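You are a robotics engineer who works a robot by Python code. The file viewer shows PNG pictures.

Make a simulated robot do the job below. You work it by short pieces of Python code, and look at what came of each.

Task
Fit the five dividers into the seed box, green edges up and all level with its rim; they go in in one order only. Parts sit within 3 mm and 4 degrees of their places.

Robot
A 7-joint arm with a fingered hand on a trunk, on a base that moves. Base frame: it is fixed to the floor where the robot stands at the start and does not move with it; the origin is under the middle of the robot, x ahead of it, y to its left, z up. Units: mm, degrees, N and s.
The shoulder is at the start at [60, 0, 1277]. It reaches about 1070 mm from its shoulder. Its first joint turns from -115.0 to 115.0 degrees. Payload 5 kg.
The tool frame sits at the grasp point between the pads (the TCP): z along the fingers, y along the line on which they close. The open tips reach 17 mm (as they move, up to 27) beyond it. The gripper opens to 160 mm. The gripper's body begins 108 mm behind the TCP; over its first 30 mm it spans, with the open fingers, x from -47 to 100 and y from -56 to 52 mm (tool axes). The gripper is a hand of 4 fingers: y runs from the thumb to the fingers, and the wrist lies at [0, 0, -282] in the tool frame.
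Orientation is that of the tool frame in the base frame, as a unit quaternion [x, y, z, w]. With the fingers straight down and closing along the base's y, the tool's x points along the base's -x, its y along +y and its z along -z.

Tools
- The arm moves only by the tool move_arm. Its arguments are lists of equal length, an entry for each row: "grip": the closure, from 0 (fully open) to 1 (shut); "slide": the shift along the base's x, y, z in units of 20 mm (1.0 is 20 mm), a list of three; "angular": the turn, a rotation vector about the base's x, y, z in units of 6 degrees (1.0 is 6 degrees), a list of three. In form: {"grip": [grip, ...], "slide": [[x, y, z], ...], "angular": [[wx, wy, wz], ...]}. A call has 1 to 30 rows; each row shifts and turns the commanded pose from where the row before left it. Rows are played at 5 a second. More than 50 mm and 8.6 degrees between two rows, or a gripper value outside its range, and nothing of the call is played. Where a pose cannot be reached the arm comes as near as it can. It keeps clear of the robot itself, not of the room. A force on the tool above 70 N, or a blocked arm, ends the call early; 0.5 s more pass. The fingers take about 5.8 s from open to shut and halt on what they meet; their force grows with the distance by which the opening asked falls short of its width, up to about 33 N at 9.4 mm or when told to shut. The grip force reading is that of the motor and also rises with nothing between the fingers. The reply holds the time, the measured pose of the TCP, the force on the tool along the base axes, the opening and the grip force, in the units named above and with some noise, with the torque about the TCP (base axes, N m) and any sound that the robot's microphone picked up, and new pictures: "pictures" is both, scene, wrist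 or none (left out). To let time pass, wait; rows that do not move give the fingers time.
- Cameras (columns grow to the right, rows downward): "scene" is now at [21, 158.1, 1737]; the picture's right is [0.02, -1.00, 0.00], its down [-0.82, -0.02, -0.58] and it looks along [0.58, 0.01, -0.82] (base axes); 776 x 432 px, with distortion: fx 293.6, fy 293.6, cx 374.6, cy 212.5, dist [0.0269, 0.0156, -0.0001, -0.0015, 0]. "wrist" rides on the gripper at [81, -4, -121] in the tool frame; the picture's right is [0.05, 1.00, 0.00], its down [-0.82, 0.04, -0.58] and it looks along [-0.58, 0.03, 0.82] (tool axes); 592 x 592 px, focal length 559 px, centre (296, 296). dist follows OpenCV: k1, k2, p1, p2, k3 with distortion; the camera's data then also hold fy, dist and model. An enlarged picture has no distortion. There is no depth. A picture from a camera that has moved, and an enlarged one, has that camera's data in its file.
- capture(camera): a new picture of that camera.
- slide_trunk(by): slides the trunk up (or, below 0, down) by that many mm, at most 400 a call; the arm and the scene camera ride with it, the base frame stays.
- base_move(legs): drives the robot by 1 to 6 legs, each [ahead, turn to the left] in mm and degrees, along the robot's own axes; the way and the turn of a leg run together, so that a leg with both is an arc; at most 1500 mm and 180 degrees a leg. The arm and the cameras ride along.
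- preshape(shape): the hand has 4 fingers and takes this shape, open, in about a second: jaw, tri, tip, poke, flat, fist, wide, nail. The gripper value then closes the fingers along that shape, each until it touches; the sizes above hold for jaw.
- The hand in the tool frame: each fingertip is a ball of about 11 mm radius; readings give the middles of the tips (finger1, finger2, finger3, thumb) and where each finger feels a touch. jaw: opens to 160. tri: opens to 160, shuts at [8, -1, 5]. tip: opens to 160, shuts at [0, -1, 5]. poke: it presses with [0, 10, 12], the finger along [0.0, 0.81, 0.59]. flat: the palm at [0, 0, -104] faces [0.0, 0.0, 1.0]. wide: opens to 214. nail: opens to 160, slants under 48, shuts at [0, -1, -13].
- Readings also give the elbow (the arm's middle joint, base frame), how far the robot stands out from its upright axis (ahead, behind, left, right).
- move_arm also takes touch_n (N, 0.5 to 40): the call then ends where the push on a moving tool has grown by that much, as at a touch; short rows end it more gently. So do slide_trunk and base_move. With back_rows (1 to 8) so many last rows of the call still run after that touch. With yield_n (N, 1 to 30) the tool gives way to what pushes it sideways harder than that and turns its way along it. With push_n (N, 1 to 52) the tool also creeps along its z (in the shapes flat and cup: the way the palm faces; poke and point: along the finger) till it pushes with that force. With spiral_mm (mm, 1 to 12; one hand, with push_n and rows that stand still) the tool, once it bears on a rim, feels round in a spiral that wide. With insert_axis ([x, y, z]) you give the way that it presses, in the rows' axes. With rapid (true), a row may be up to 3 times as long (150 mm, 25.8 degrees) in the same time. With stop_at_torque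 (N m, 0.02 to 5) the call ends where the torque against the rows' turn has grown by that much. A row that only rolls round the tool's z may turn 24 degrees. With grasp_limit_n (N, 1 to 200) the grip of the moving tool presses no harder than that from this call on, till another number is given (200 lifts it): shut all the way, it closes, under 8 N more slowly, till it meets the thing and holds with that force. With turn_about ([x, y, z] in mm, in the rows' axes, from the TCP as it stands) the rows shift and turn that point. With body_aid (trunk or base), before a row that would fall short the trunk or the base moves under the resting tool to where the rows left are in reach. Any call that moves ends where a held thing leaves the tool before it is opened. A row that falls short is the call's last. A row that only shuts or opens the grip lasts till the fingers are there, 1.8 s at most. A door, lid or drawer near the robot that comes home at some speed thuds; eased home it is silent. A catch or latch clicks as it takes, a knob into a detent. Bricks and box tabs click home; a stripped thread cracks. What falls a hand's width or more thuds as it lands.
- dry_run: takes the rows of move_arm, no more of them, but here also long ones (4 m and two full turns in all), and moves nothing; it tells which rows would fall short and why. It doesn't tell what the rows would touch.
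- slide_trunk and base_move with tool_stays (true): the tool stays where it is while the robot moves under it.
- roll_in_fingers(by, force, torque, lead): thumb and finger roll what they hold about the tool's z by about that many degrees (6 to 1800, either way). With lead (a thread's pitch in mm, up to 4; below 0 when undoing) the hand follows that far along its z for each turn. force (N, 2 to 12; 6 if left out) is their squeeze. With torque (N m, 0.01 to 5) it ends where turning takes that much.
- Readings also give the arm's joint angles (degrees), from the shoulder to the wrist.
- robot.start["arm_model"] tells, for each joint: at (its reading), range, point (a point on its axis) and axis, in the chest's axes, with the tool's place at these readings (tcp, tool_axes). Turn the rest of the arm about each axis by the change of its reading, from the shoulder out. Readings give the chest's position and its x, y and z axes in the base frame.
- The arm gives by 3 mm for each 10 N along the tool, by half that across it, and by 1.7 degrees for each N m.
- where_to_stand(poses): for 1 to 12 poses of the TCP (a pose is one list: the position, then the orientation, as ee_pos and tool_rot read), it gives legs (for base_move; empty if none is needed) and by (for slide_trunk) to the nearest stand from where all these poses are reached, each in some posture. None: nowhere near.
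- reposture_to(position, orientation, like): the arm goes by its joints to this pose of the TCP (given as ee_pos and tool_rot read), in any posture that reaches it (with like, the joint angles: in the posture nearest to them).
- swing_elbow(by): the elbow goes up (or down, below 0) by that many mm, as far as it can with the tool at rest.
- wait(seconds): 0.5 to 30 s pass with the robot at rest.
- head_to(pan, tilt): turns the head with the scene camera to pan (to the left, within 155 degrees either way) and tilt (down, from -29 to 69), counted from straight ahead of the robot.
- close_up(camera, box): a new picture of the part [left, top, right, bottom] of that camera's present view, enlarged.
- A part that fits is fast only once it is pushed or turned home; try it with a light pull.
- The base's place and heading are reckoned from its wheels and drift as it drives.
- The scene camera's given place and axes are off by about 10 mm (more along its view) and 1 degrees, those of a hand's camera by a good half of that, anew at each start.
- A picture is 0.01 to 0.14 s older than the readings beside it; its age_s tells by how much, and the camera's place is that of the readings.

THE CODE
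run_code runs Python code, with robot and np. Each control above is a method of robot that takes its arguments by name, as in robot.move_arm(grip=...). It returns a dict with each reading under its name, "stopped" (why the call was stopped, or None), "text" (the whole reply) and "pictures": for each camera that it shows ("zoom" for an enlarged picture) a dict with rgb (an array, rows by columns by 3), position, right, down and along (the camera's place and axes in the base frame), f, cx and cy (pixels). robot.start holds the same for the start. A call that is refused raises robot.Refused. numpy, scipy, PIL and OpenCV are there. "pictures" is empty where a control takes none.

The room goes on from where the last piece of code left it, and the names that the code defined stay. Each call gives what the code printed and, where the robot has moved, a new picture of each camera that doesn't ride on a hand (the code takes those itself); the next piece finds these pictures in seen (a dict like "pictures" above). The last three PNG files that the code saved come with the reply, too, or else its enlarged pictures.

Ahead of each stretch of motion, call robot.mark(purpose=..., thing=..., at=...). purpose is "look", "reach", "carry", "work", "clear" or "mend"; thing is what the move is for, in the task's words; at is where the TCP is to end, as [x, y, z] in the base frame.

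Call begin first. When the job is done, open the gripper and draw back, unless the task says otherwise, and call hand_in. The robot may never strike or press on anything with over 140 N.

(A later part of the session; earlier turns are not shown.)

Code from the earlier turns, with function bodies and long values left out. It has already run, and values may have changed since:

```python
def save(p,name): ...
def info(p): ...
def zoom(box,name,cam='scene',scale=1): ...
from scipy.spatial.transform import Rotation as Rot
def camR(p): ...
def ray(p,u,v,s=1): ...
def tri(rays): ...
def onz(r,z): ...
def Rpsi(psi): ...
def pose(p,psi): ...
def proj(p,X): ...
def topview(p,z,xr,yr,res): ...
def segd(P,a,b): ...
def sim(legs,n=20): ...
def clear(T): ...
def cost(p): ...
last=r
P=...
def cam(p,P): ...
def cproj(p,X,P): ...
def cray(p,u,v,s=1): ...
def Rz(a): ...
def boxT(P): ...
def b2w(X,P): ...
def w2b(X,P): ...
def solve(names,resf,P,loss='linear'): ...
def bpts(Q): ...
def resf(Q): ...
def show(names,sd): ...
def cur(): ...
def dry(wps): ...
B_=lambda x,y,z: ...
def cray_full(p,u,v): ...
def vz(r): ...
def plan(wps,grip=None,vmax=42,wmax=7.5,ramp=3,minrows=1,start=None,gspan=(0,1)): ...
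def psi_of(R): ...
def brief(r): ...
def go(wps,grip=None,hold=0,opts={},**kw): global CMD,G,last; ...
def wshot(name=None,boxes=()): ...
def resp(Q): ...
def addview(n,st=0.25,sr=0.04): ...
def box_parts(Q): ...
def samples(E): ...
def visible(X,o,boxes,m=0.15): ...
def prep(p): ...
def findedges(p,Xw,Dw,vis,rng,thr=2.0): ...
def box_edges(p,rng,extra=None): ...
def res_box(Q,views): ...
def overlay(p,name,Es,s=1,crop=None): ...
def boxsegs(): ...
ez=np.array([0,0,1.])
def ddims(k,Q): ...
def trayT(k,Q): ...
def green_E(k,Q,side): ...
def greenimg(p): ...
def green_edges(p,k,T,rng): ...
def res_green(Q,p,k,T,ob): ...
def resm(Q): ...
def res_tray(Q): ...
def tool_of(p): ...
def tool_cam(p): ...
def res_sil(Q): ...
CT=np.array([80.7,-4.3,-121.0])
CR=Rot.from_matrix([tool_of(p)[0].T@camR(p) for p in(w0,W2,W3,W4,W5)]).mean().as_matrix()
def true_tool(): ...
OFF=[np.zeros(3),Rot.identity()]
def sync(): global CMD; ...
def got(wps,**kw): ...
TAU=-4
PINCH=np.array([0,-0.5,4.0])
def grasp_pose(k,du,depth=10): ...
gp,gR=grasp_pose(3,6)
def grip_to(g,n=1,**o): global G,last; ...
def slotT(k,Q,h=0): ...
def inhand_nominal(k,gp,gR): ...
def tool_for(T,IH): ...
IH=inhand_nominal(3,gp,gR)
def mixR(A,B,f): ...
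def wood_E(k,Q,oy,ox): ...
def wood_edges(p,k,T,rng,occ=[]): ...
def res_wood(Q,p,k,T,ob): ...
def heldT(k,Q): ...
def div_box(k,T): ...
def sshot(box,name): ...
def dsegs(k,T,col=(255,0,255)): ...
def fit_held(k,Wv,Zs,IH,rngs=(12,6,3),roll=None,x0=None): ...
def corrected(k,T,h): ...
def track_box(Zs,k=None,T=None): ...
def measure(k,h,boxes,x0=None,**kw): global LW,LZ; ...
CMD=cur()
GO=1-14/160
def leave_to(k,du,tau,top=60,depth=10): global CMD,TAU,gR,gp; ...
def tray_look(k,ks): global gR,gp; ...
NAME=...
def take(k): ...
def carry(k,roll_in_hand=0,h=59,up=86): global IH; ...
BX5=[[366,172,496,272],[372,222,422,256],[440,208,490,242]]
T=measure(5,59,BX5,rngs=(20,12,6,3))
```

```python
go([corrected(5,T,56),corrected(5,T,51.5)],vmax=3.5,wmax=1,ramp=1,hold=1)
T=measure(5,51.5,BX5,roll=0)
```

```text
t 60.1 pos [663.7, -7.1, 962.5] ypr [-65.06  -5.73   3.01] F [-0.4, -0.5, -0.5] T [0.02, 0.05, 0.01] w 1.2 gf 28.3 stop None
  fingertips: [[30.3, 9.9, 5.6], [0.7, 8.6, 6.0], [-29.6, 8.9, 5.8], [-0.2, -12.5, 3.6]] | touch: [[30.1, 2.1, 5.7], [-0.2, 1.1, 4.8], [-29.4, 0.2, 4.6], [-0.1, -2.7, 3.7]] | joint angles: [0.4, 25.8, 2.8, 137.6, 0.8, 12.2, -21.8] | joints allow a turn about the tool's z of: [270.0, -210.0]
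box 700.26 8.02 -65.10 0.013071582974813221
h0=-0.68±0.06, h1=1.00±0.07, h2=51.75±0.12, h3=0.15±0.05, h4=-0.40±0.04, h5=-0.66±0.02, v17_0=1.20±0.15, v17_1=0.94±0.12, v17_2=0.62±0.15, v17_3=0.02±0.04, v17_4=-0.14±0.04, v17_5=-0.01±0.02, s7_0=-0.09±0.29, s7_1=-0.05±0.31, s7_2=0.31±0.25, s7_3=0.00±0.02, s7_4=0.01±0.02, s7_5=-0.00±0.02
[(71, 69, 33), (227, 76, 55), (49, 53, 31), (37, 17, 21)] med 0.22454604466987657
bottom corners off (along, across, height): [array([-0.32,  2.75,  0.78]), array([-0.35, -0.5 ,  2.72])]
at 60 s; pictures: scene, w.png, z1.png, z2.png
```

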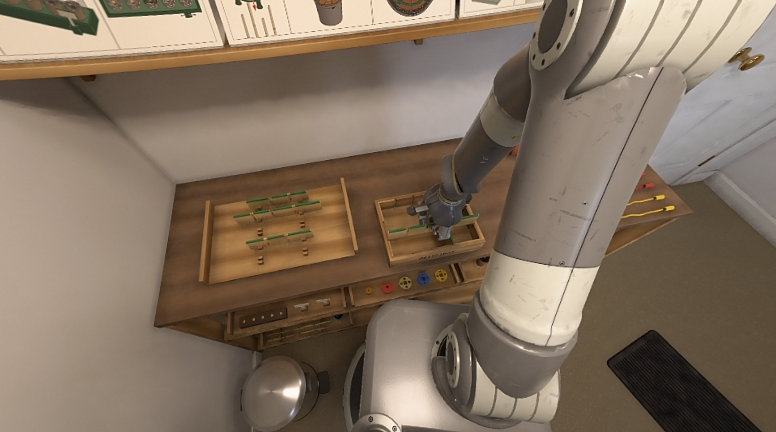

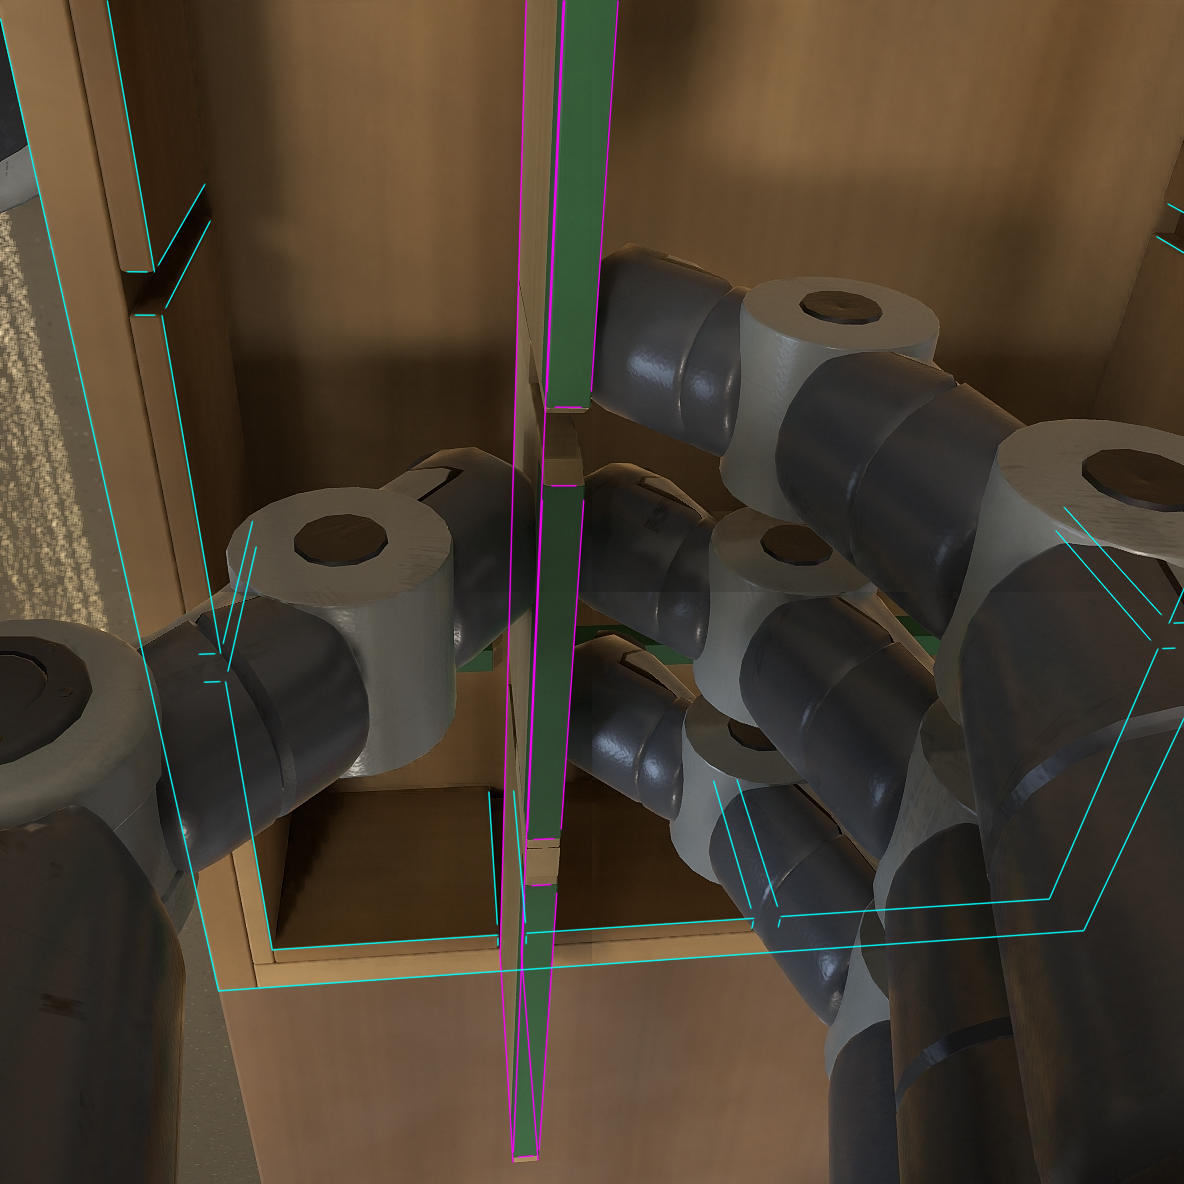

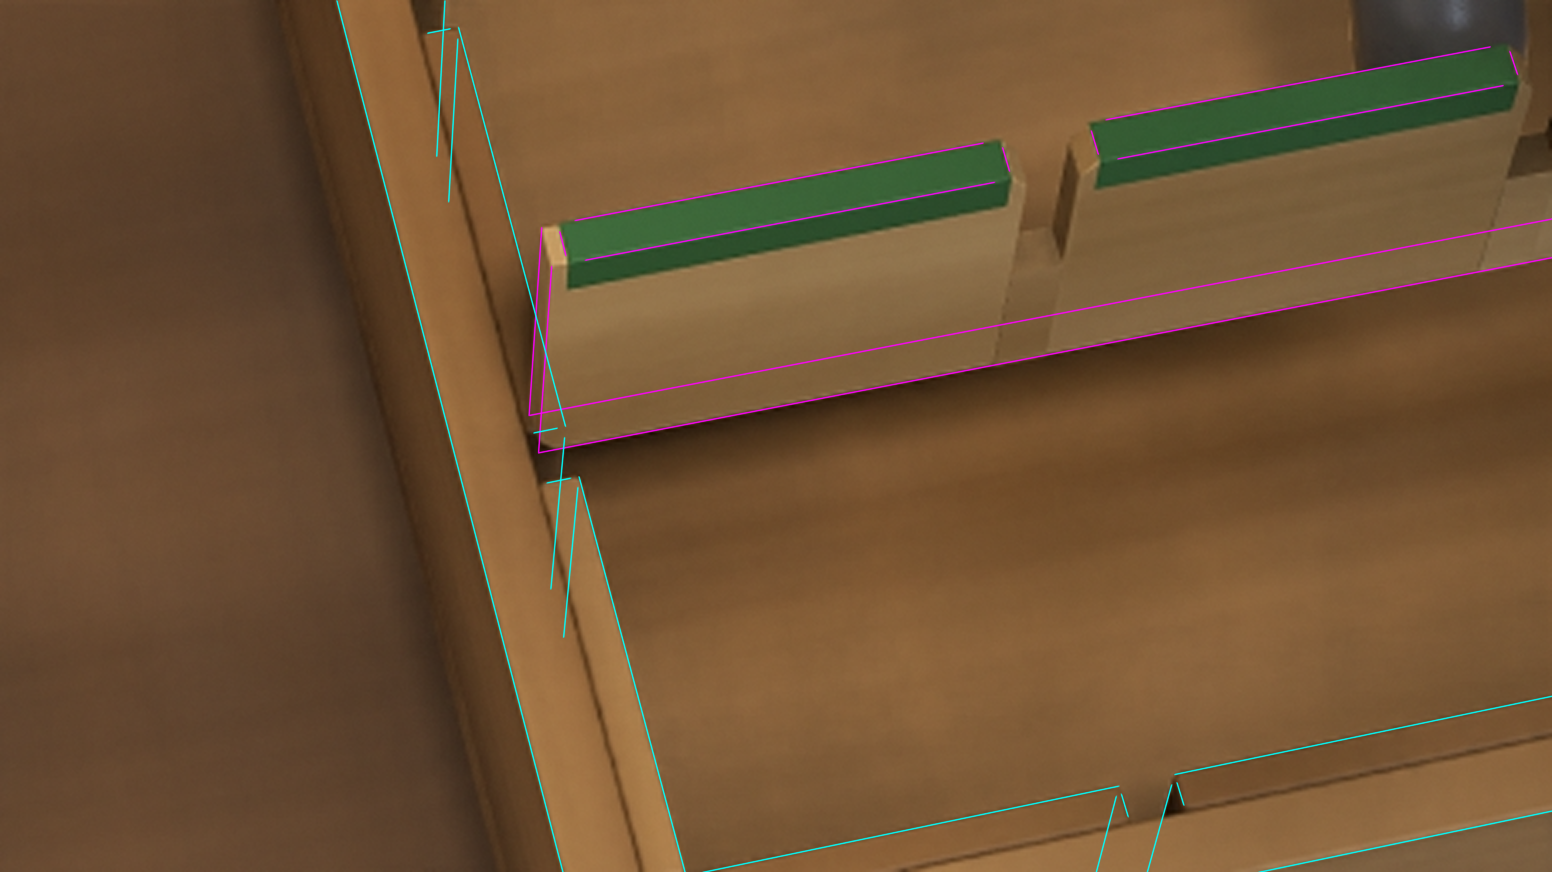

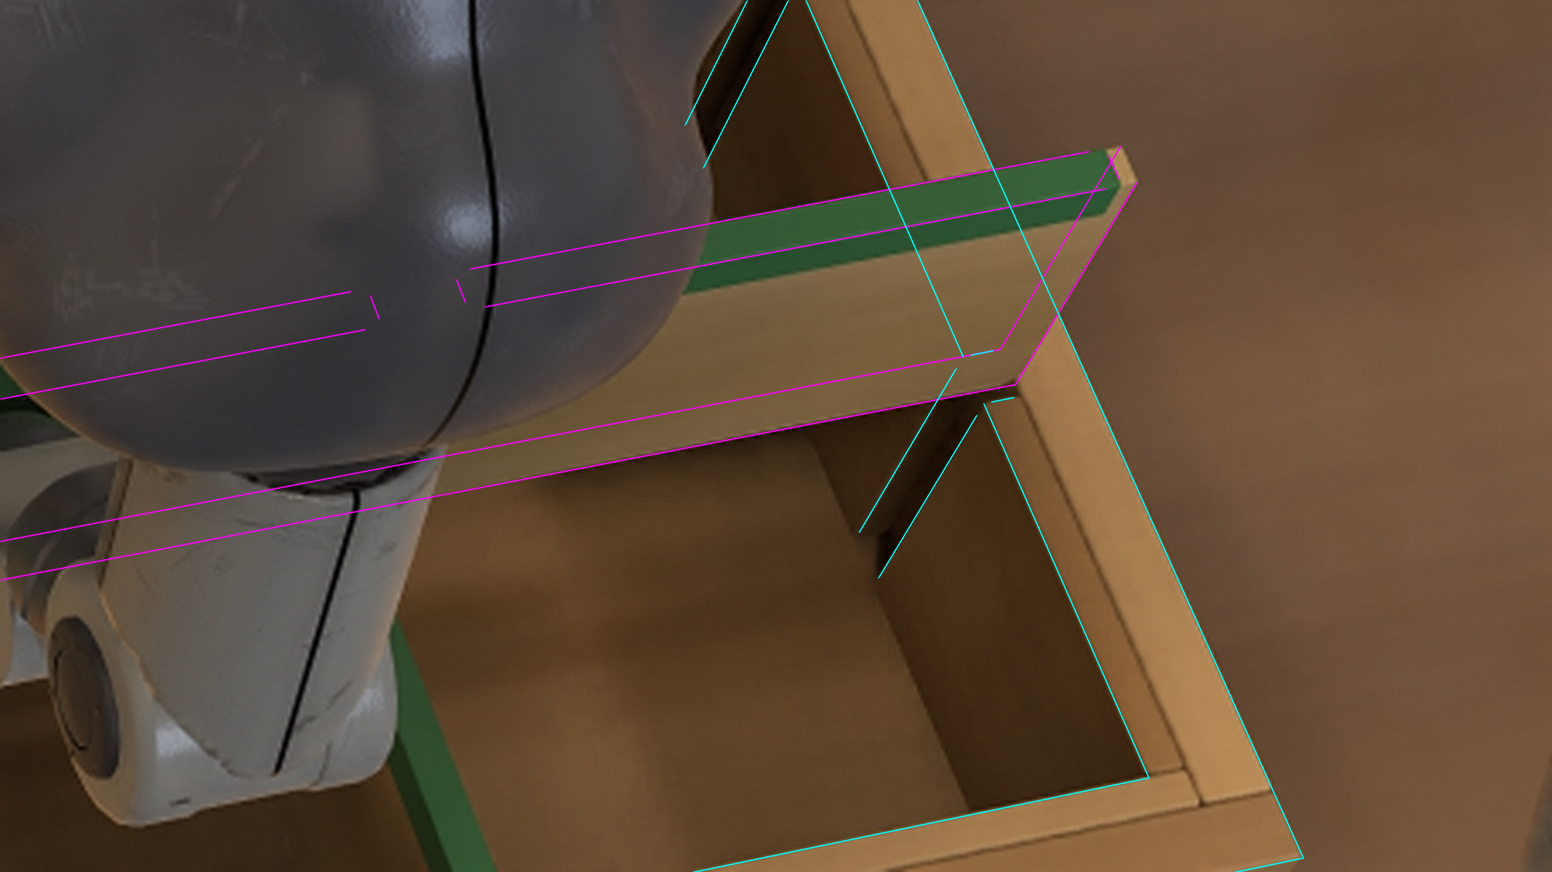

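```python
go([corrected(5,T,51.2)],vmax=1.0,wmax=0.5,ramp=0,hold=1)
T=measure(5,51.2,BX5,roll=0)
```

```text
t 60.8 pos [663.2, -8.8, 960.2] ypr [-64.64  -5.68   3.19] F [-0.7, 1.0, 2.3] T [0.1, 0.04, -0.06] w 1.2 gf 27.7 stop None
  fingertips: [[30.3, 9.9, 5.6], [0.7, 8.6, 6.0], [-29.6, 8.9, 5.8], [-0.2, -12.5, 3.6]] | touch: [[29.3, 1.7, 6.3], [-0.3, 2.0, 4.4], [-29.9, 1.2, 5.3], [-0.4, -3.1, 4.1]] | joint angles: [1.3, 26.0, 3.4, 137.7, 0.7, 11.9, -22.4] | joints allow a turn about the tool's z of: [270.0, -210.0]
box 700.24 8.13 -65.09 0.02674409798367952
h0=-0.63±0.06, h1=0.07±0.07, h2=50.56±0.12, h3=0.35±0.05, h4=0.12±0.04, h5=-0.44±0.02, v18_0=1.08±0.14, v18_1=-0.48±0.12, v18_2=0.29±0.15, v18_3=0.11±0.04, v18_4=-0.13±0.04, v18_5=0.04±0.02, s8_0=-0.07±0.29, s8_1=-0.08±0.31, s8_2=0.34±0.25, s8_3=-0.00±0.02, s8_4=0.01±0.02, s8_5=0.00±0.02
[(72, 68, 33), (227, 75, 55), (50, 53, 32), (37, 16, 22)] med 0.1799237859221855
bottom corners off (along, across, height): [array([-0.73,  1.45,  0.85]), array([-0.74, -0.69,  0.28])]
at 61 s; pictures: scene, w.png, z1.png, z2.png
```

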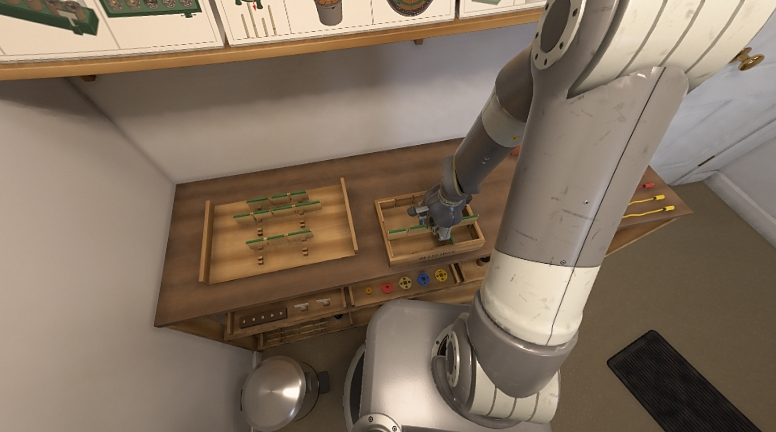

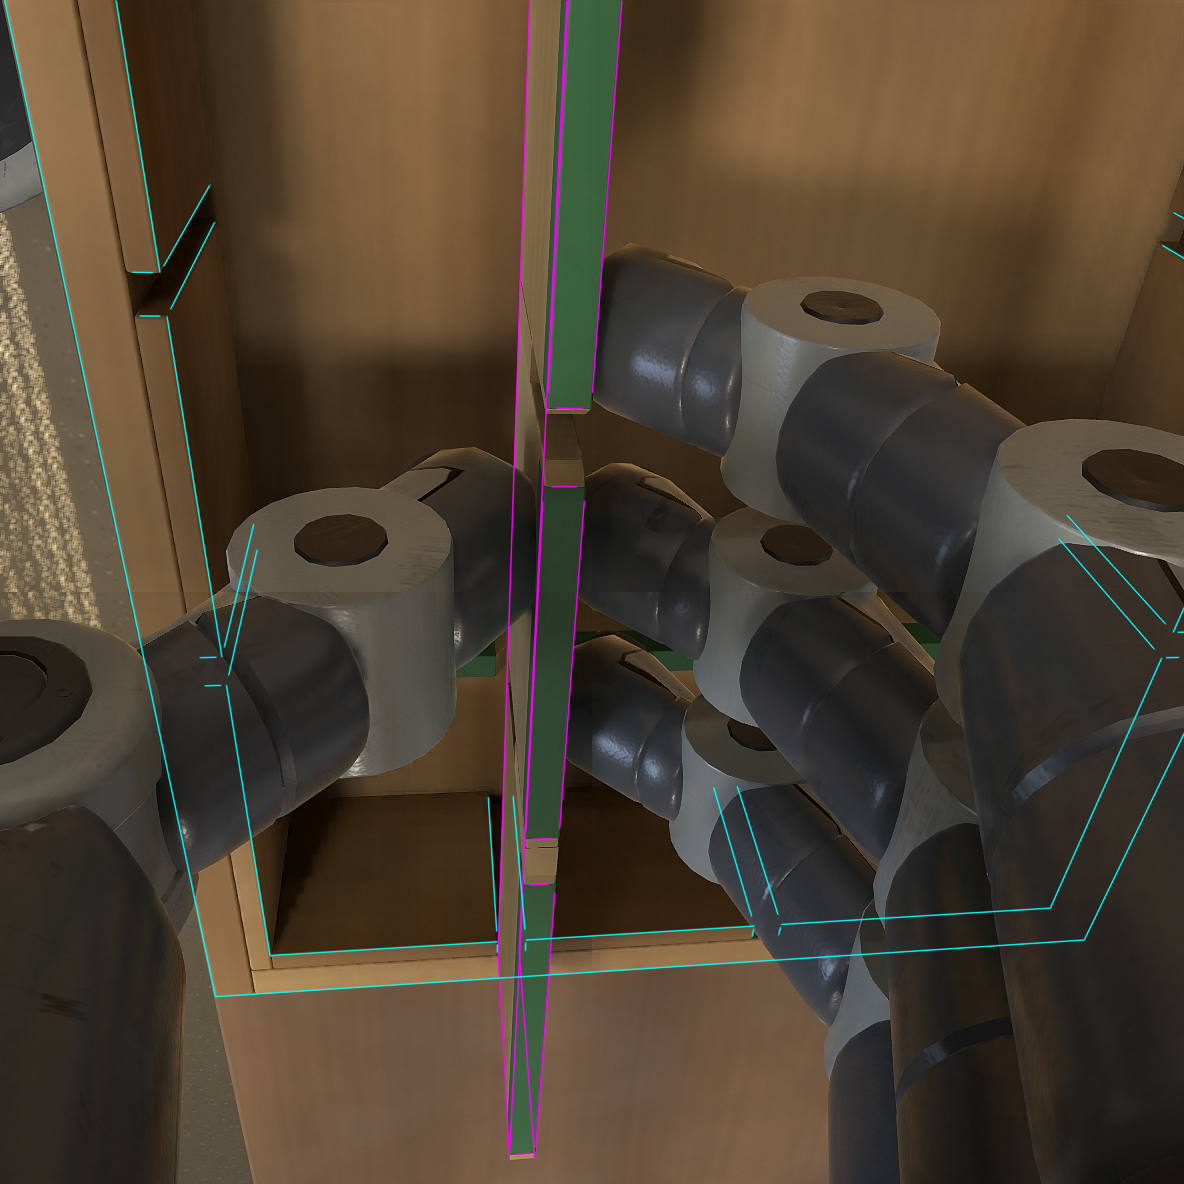

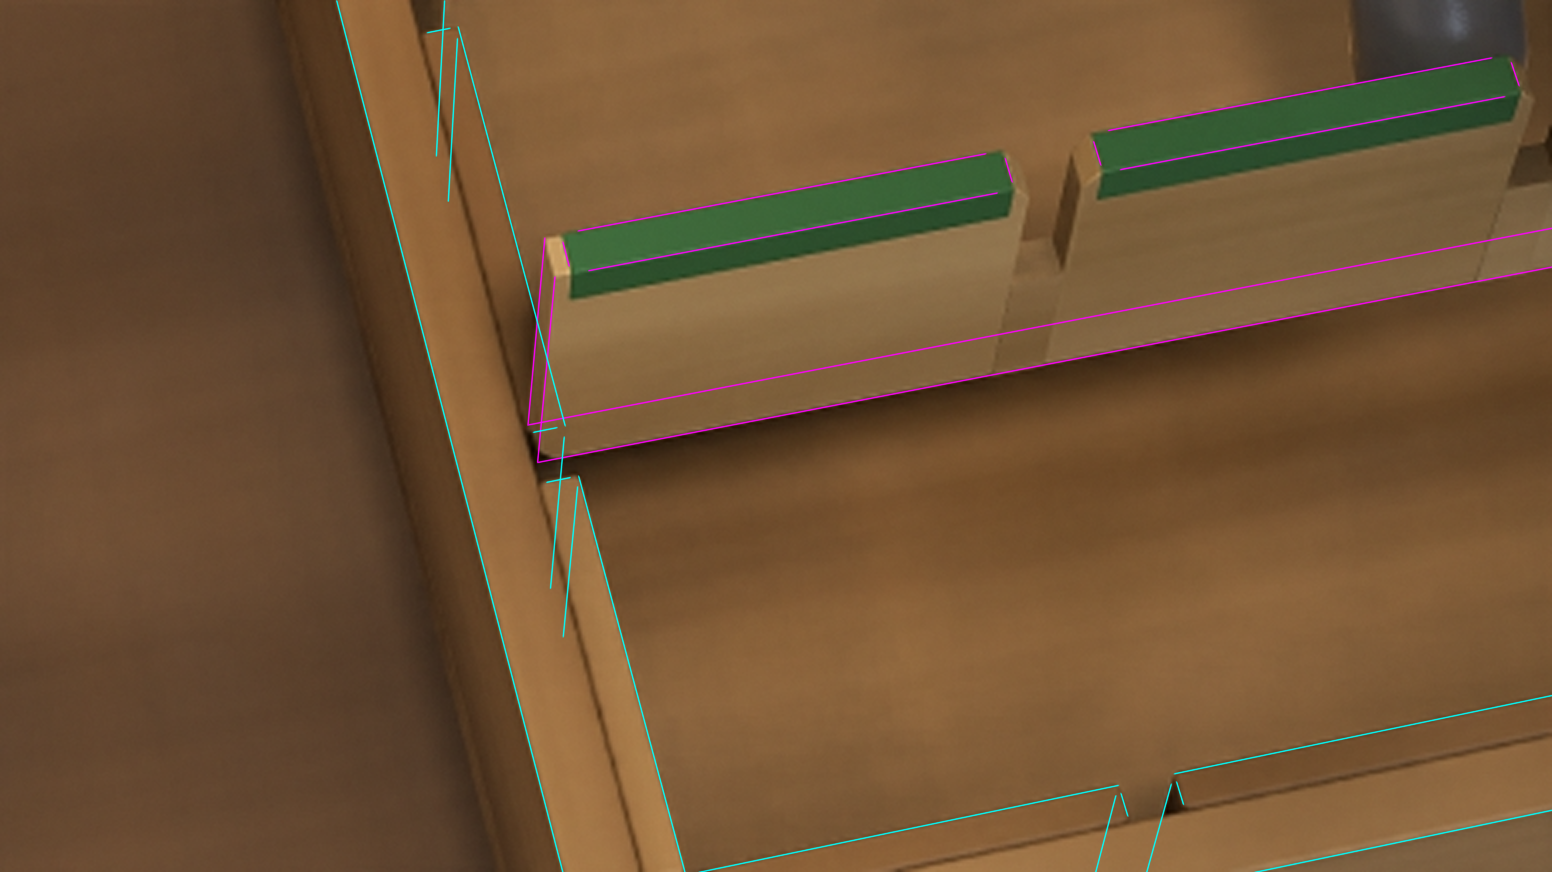

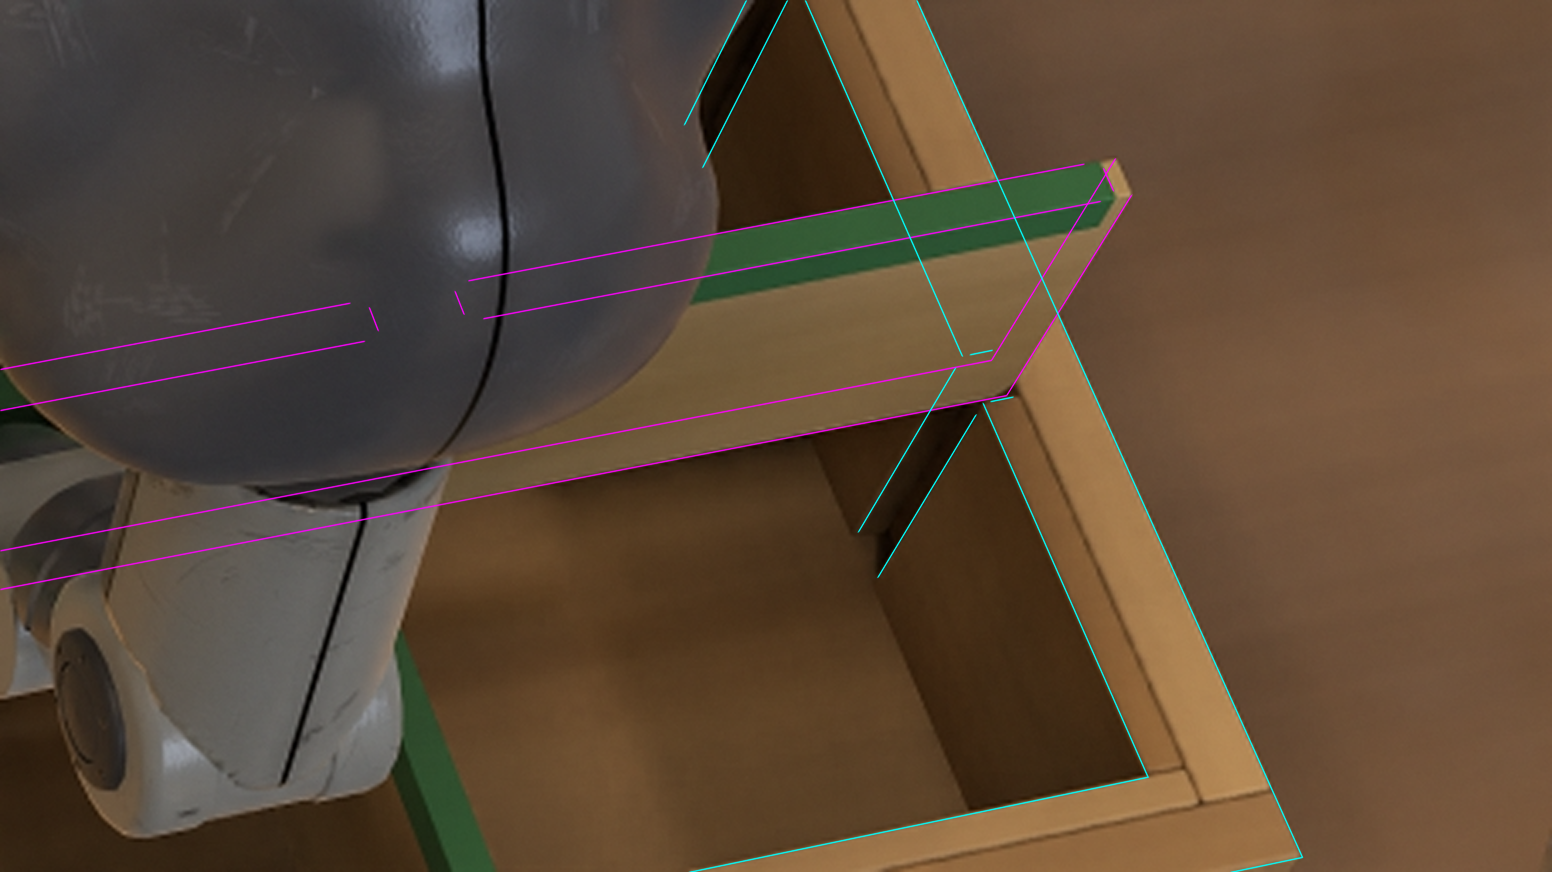

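```python
go([corrected(5,T,50.6),corrected(5,T,49.3)],vmax=1.0,wmax=0.4,ramp=0,hold=2)
T=measure(5,49.5,BX5,roll=0)
```

```text
t 61.9 pos [663.0, -8.8, 958.2] ypr [-64.25  -4.94   3.13] F [0.1, 0.5, 0.0] T [-0.01, -0.04, -0.02] w 1.2 gf 28.3 stop None
  mean force: [0.02, 0.08, -0.17] | fingertips: [[30.3, 9.9, 5.6], [0.7, 8.6, 6.0], [-29.6, 8.9, 5.8], [-0.2, -12.5, 3.6]] | touch: [[30.4, 2.0, 5.7], [0.2, 0.9, 5.7], [-30.4, 0.5, 4.9], [0.1, -3.5, 3.8]] | joint angles: [1.6, 26.4, 3.5, 137.2, 0.3, 12.6, -23.0] | joints allow a turn about the tool's z of: [270.0, -210.0]
box 700.13 8.09 -65.09 0.01702026821299476
h0=0.77±0.06, h1=-0.03±0.06, h2=48.83±0.12, h3=-0.35±0.05, h4=-0.31±0.04, h5=0.18±0.02, v19_0=0.44±0.14, v19_1=-0.70±0.12, v19_2=1.31±0.15, v19_3=0.18±0.04, v19_4=-0.04±0.04, v19_5=0.01±0.02, s9_0=-0.13±0.29, s9_1=0.01±0.31, s9_2=0.35±0.25, s9_3=-0.01±0.02, s9_4=0.01±0.02, s9_5=0.00±0.02
[(69, 68, 33), (226, 76, 55), (50, 53, 32), (37, 16, 21)] med 0.17606446499819933
bottom corners off (along, across, height): [array([ 1.05, -0.79, -1.92]), array([ 1.04,  0.11, -0.41])]
at 62 s; pictures: scene, w.png, z1.png, z2.png
```

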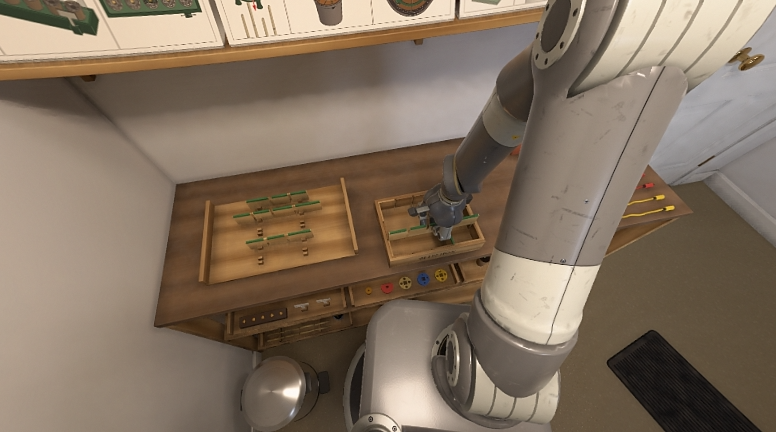

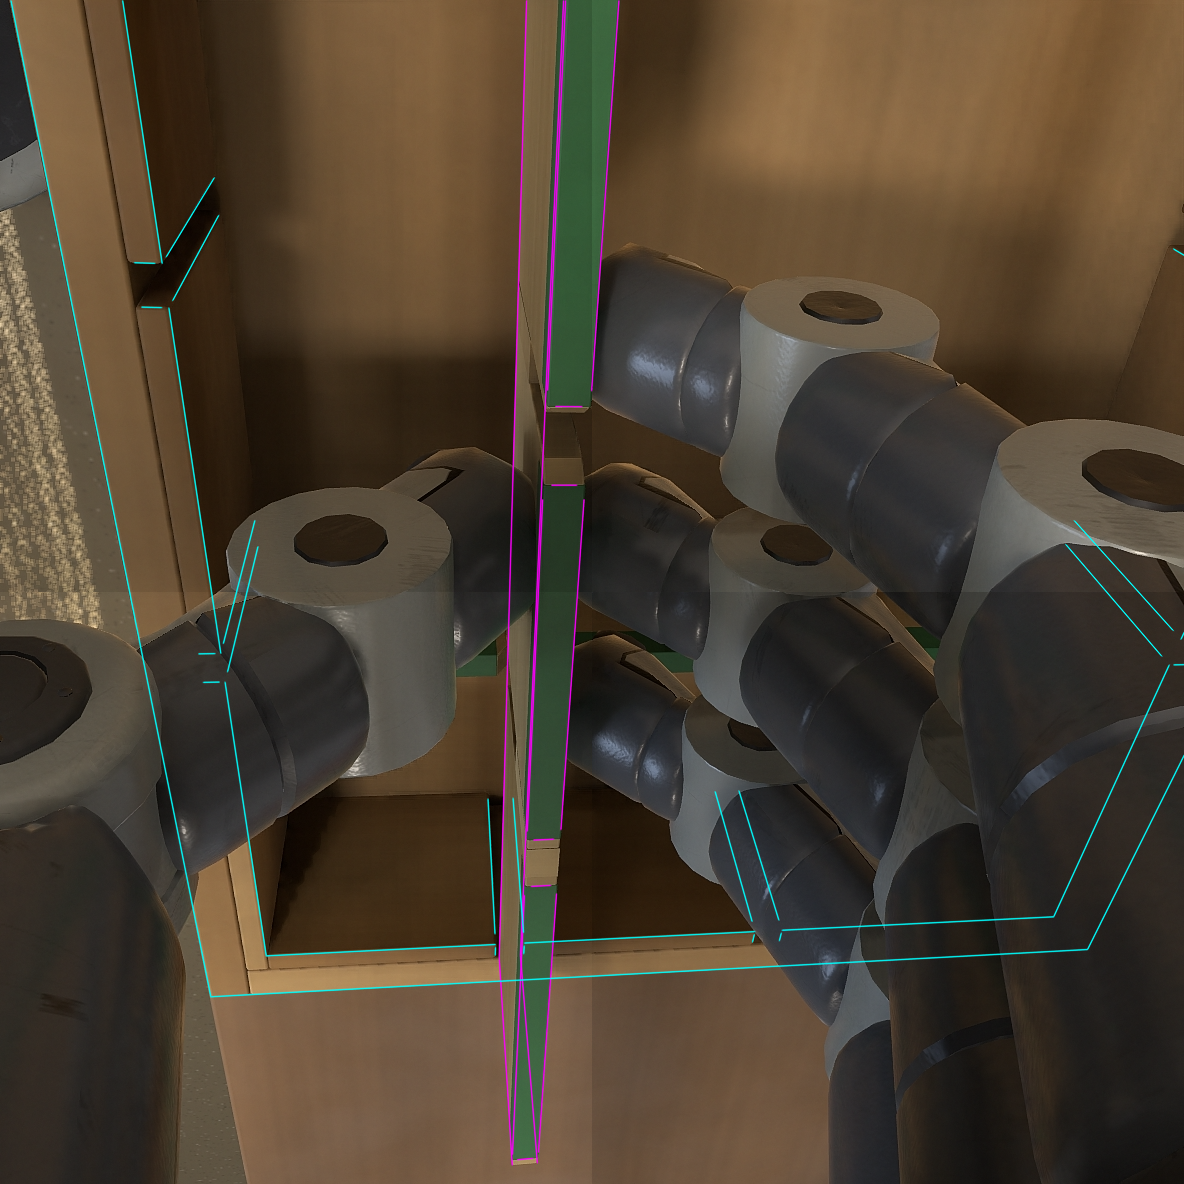

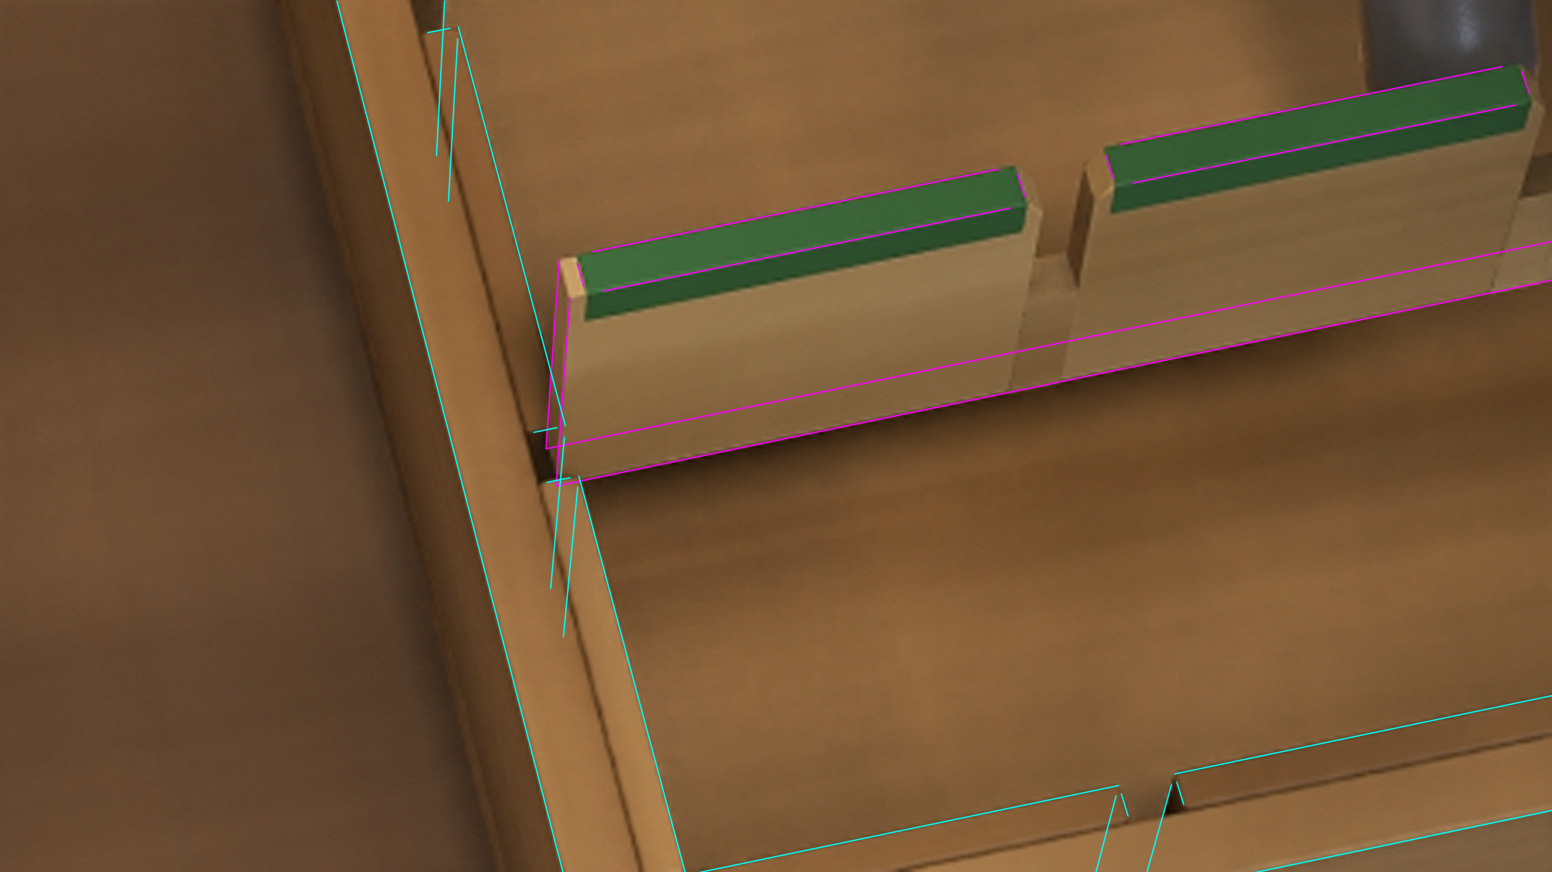

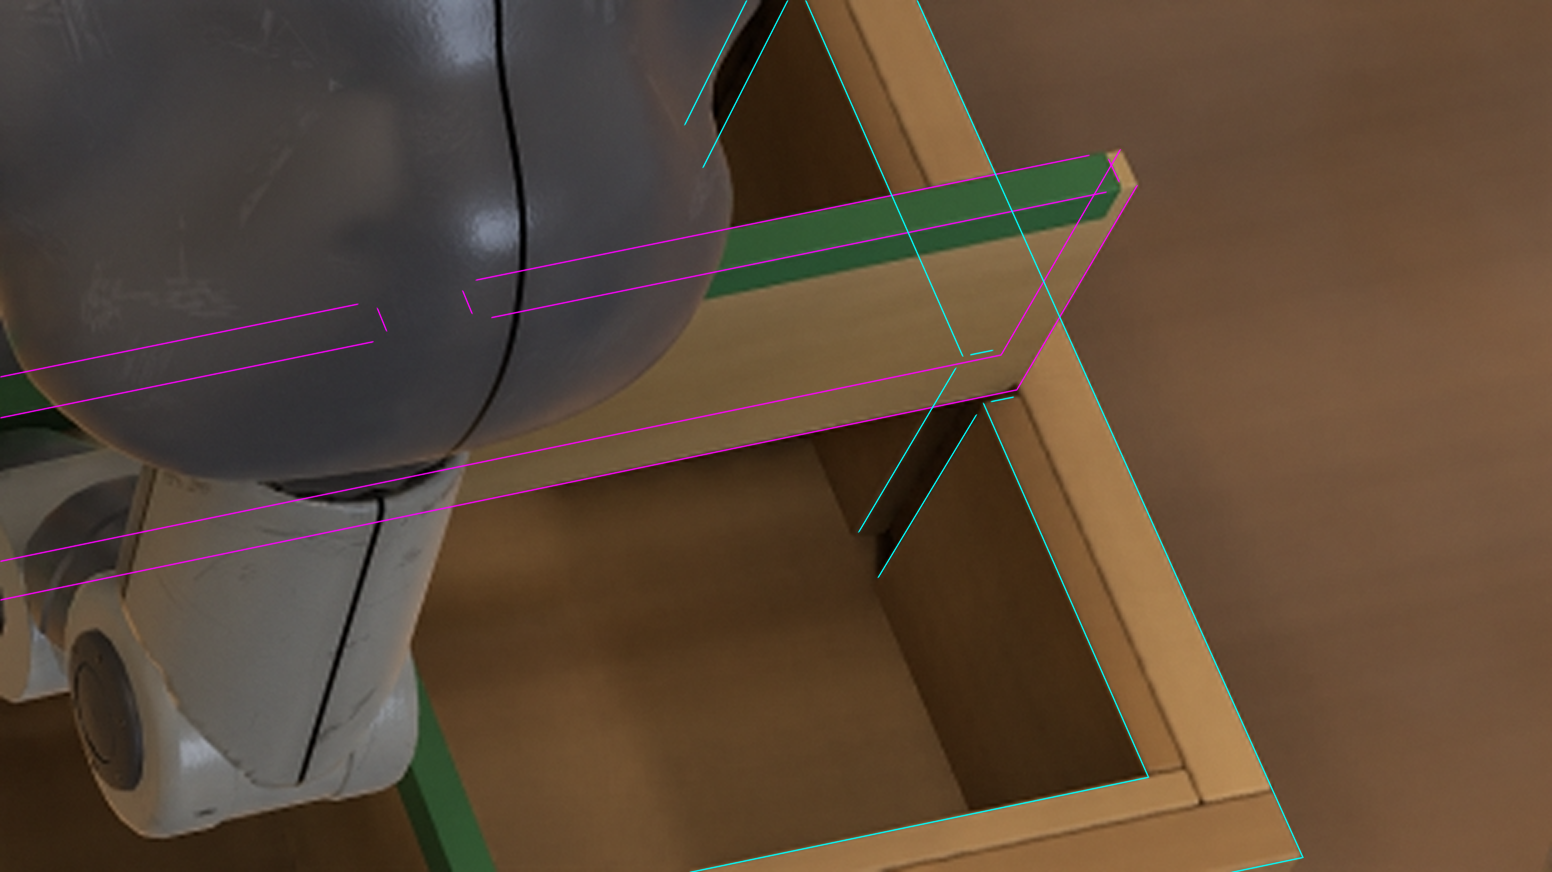

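```python
def soft(k,T,h,gain=0.6):
    a,b=corrected(k,T,h);a0=CMD[0]+(h-P['h2'])*ez
    return a0+gain*(a-a0),mixR(CMD[1],b,gain)
z0=last['ee_pos'][2]-P['h2']
go([soft(5,T,46),soft(5,T,-1)],vmax=3.5,wmax=0.8,ramp=2,opts=dict(touch_n=6))
T=measure(5,max(0.5,last['ee_pos'][2]-z0),BX5,roll=0,rngs=(20,12,6,3))
```

```text
t 65.7 pos [663.2, -8.3, 912.2] ypr [-64.25  -4.94   3.13] F [0.9, -0.3, 0.5] T [0.03, -0.02, -0.01] w 1.2 gf 28.2 stop stopped in row 16: the force on the tool changed by as much as was asked; the commanded pose now lies on the row's line, as far along as the tool got
  fingertips: [[30.3, 9.9, 5.6], [0.7, 8.6, 6.0], [-29.6, 8.9, 5.8], [-0.2, -12.5, 3.6]] | touch: [[29.9, 2.2, 6.8], [-0.6, 1.9, 5.4], [-30.3, 1.3, 5.3], [0.1, -2.6, 4.0]] | joint angles: [1.5, 34.7, 3.6, 135.9, 2.1, 4.6, -20.9] | joints allow a turn about the tool's z of: [270.0, -220.0] | stopped in row 16: the force on the tool changed by as much as was asked; the commanded pose now lies on the row's line, as far along as the tool got
box 700.26 8.11 -65.08 0.03326135628345765
h0=-0.55±0.06, h1=0.16±0.06, h2=0.69±0.12, h3=-0.35±0.06, h4=0.15±0.05, h5=0.26±0.02, v20_0=-0.04±0.12, v20_1=0.42±0.10, v20_2=1.53±0.14, v20_3=0.08±0.04, v20_4=0.01±0.05, v20_5=0.02±0.02, s10_0=0.03±0.28, s10_1=0.05±0.32, s10_2=0.41±0.26, s10_3=0.00±0.02, s10_4=0.01±0.02, s10_5=-0.02±0.02
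[(57, 66, 26), (234, 75, 29), (52, 56, 19), (31, 16, 10)] med 0.24322879262703437
bottom corners off (along, across, height): [array([ -0.68,  -0.78, -48.93]), array([ -0.69,   0.48, -49.69])]
at 66 s; pictures: scene, w.png, z1.png, z2.png
```

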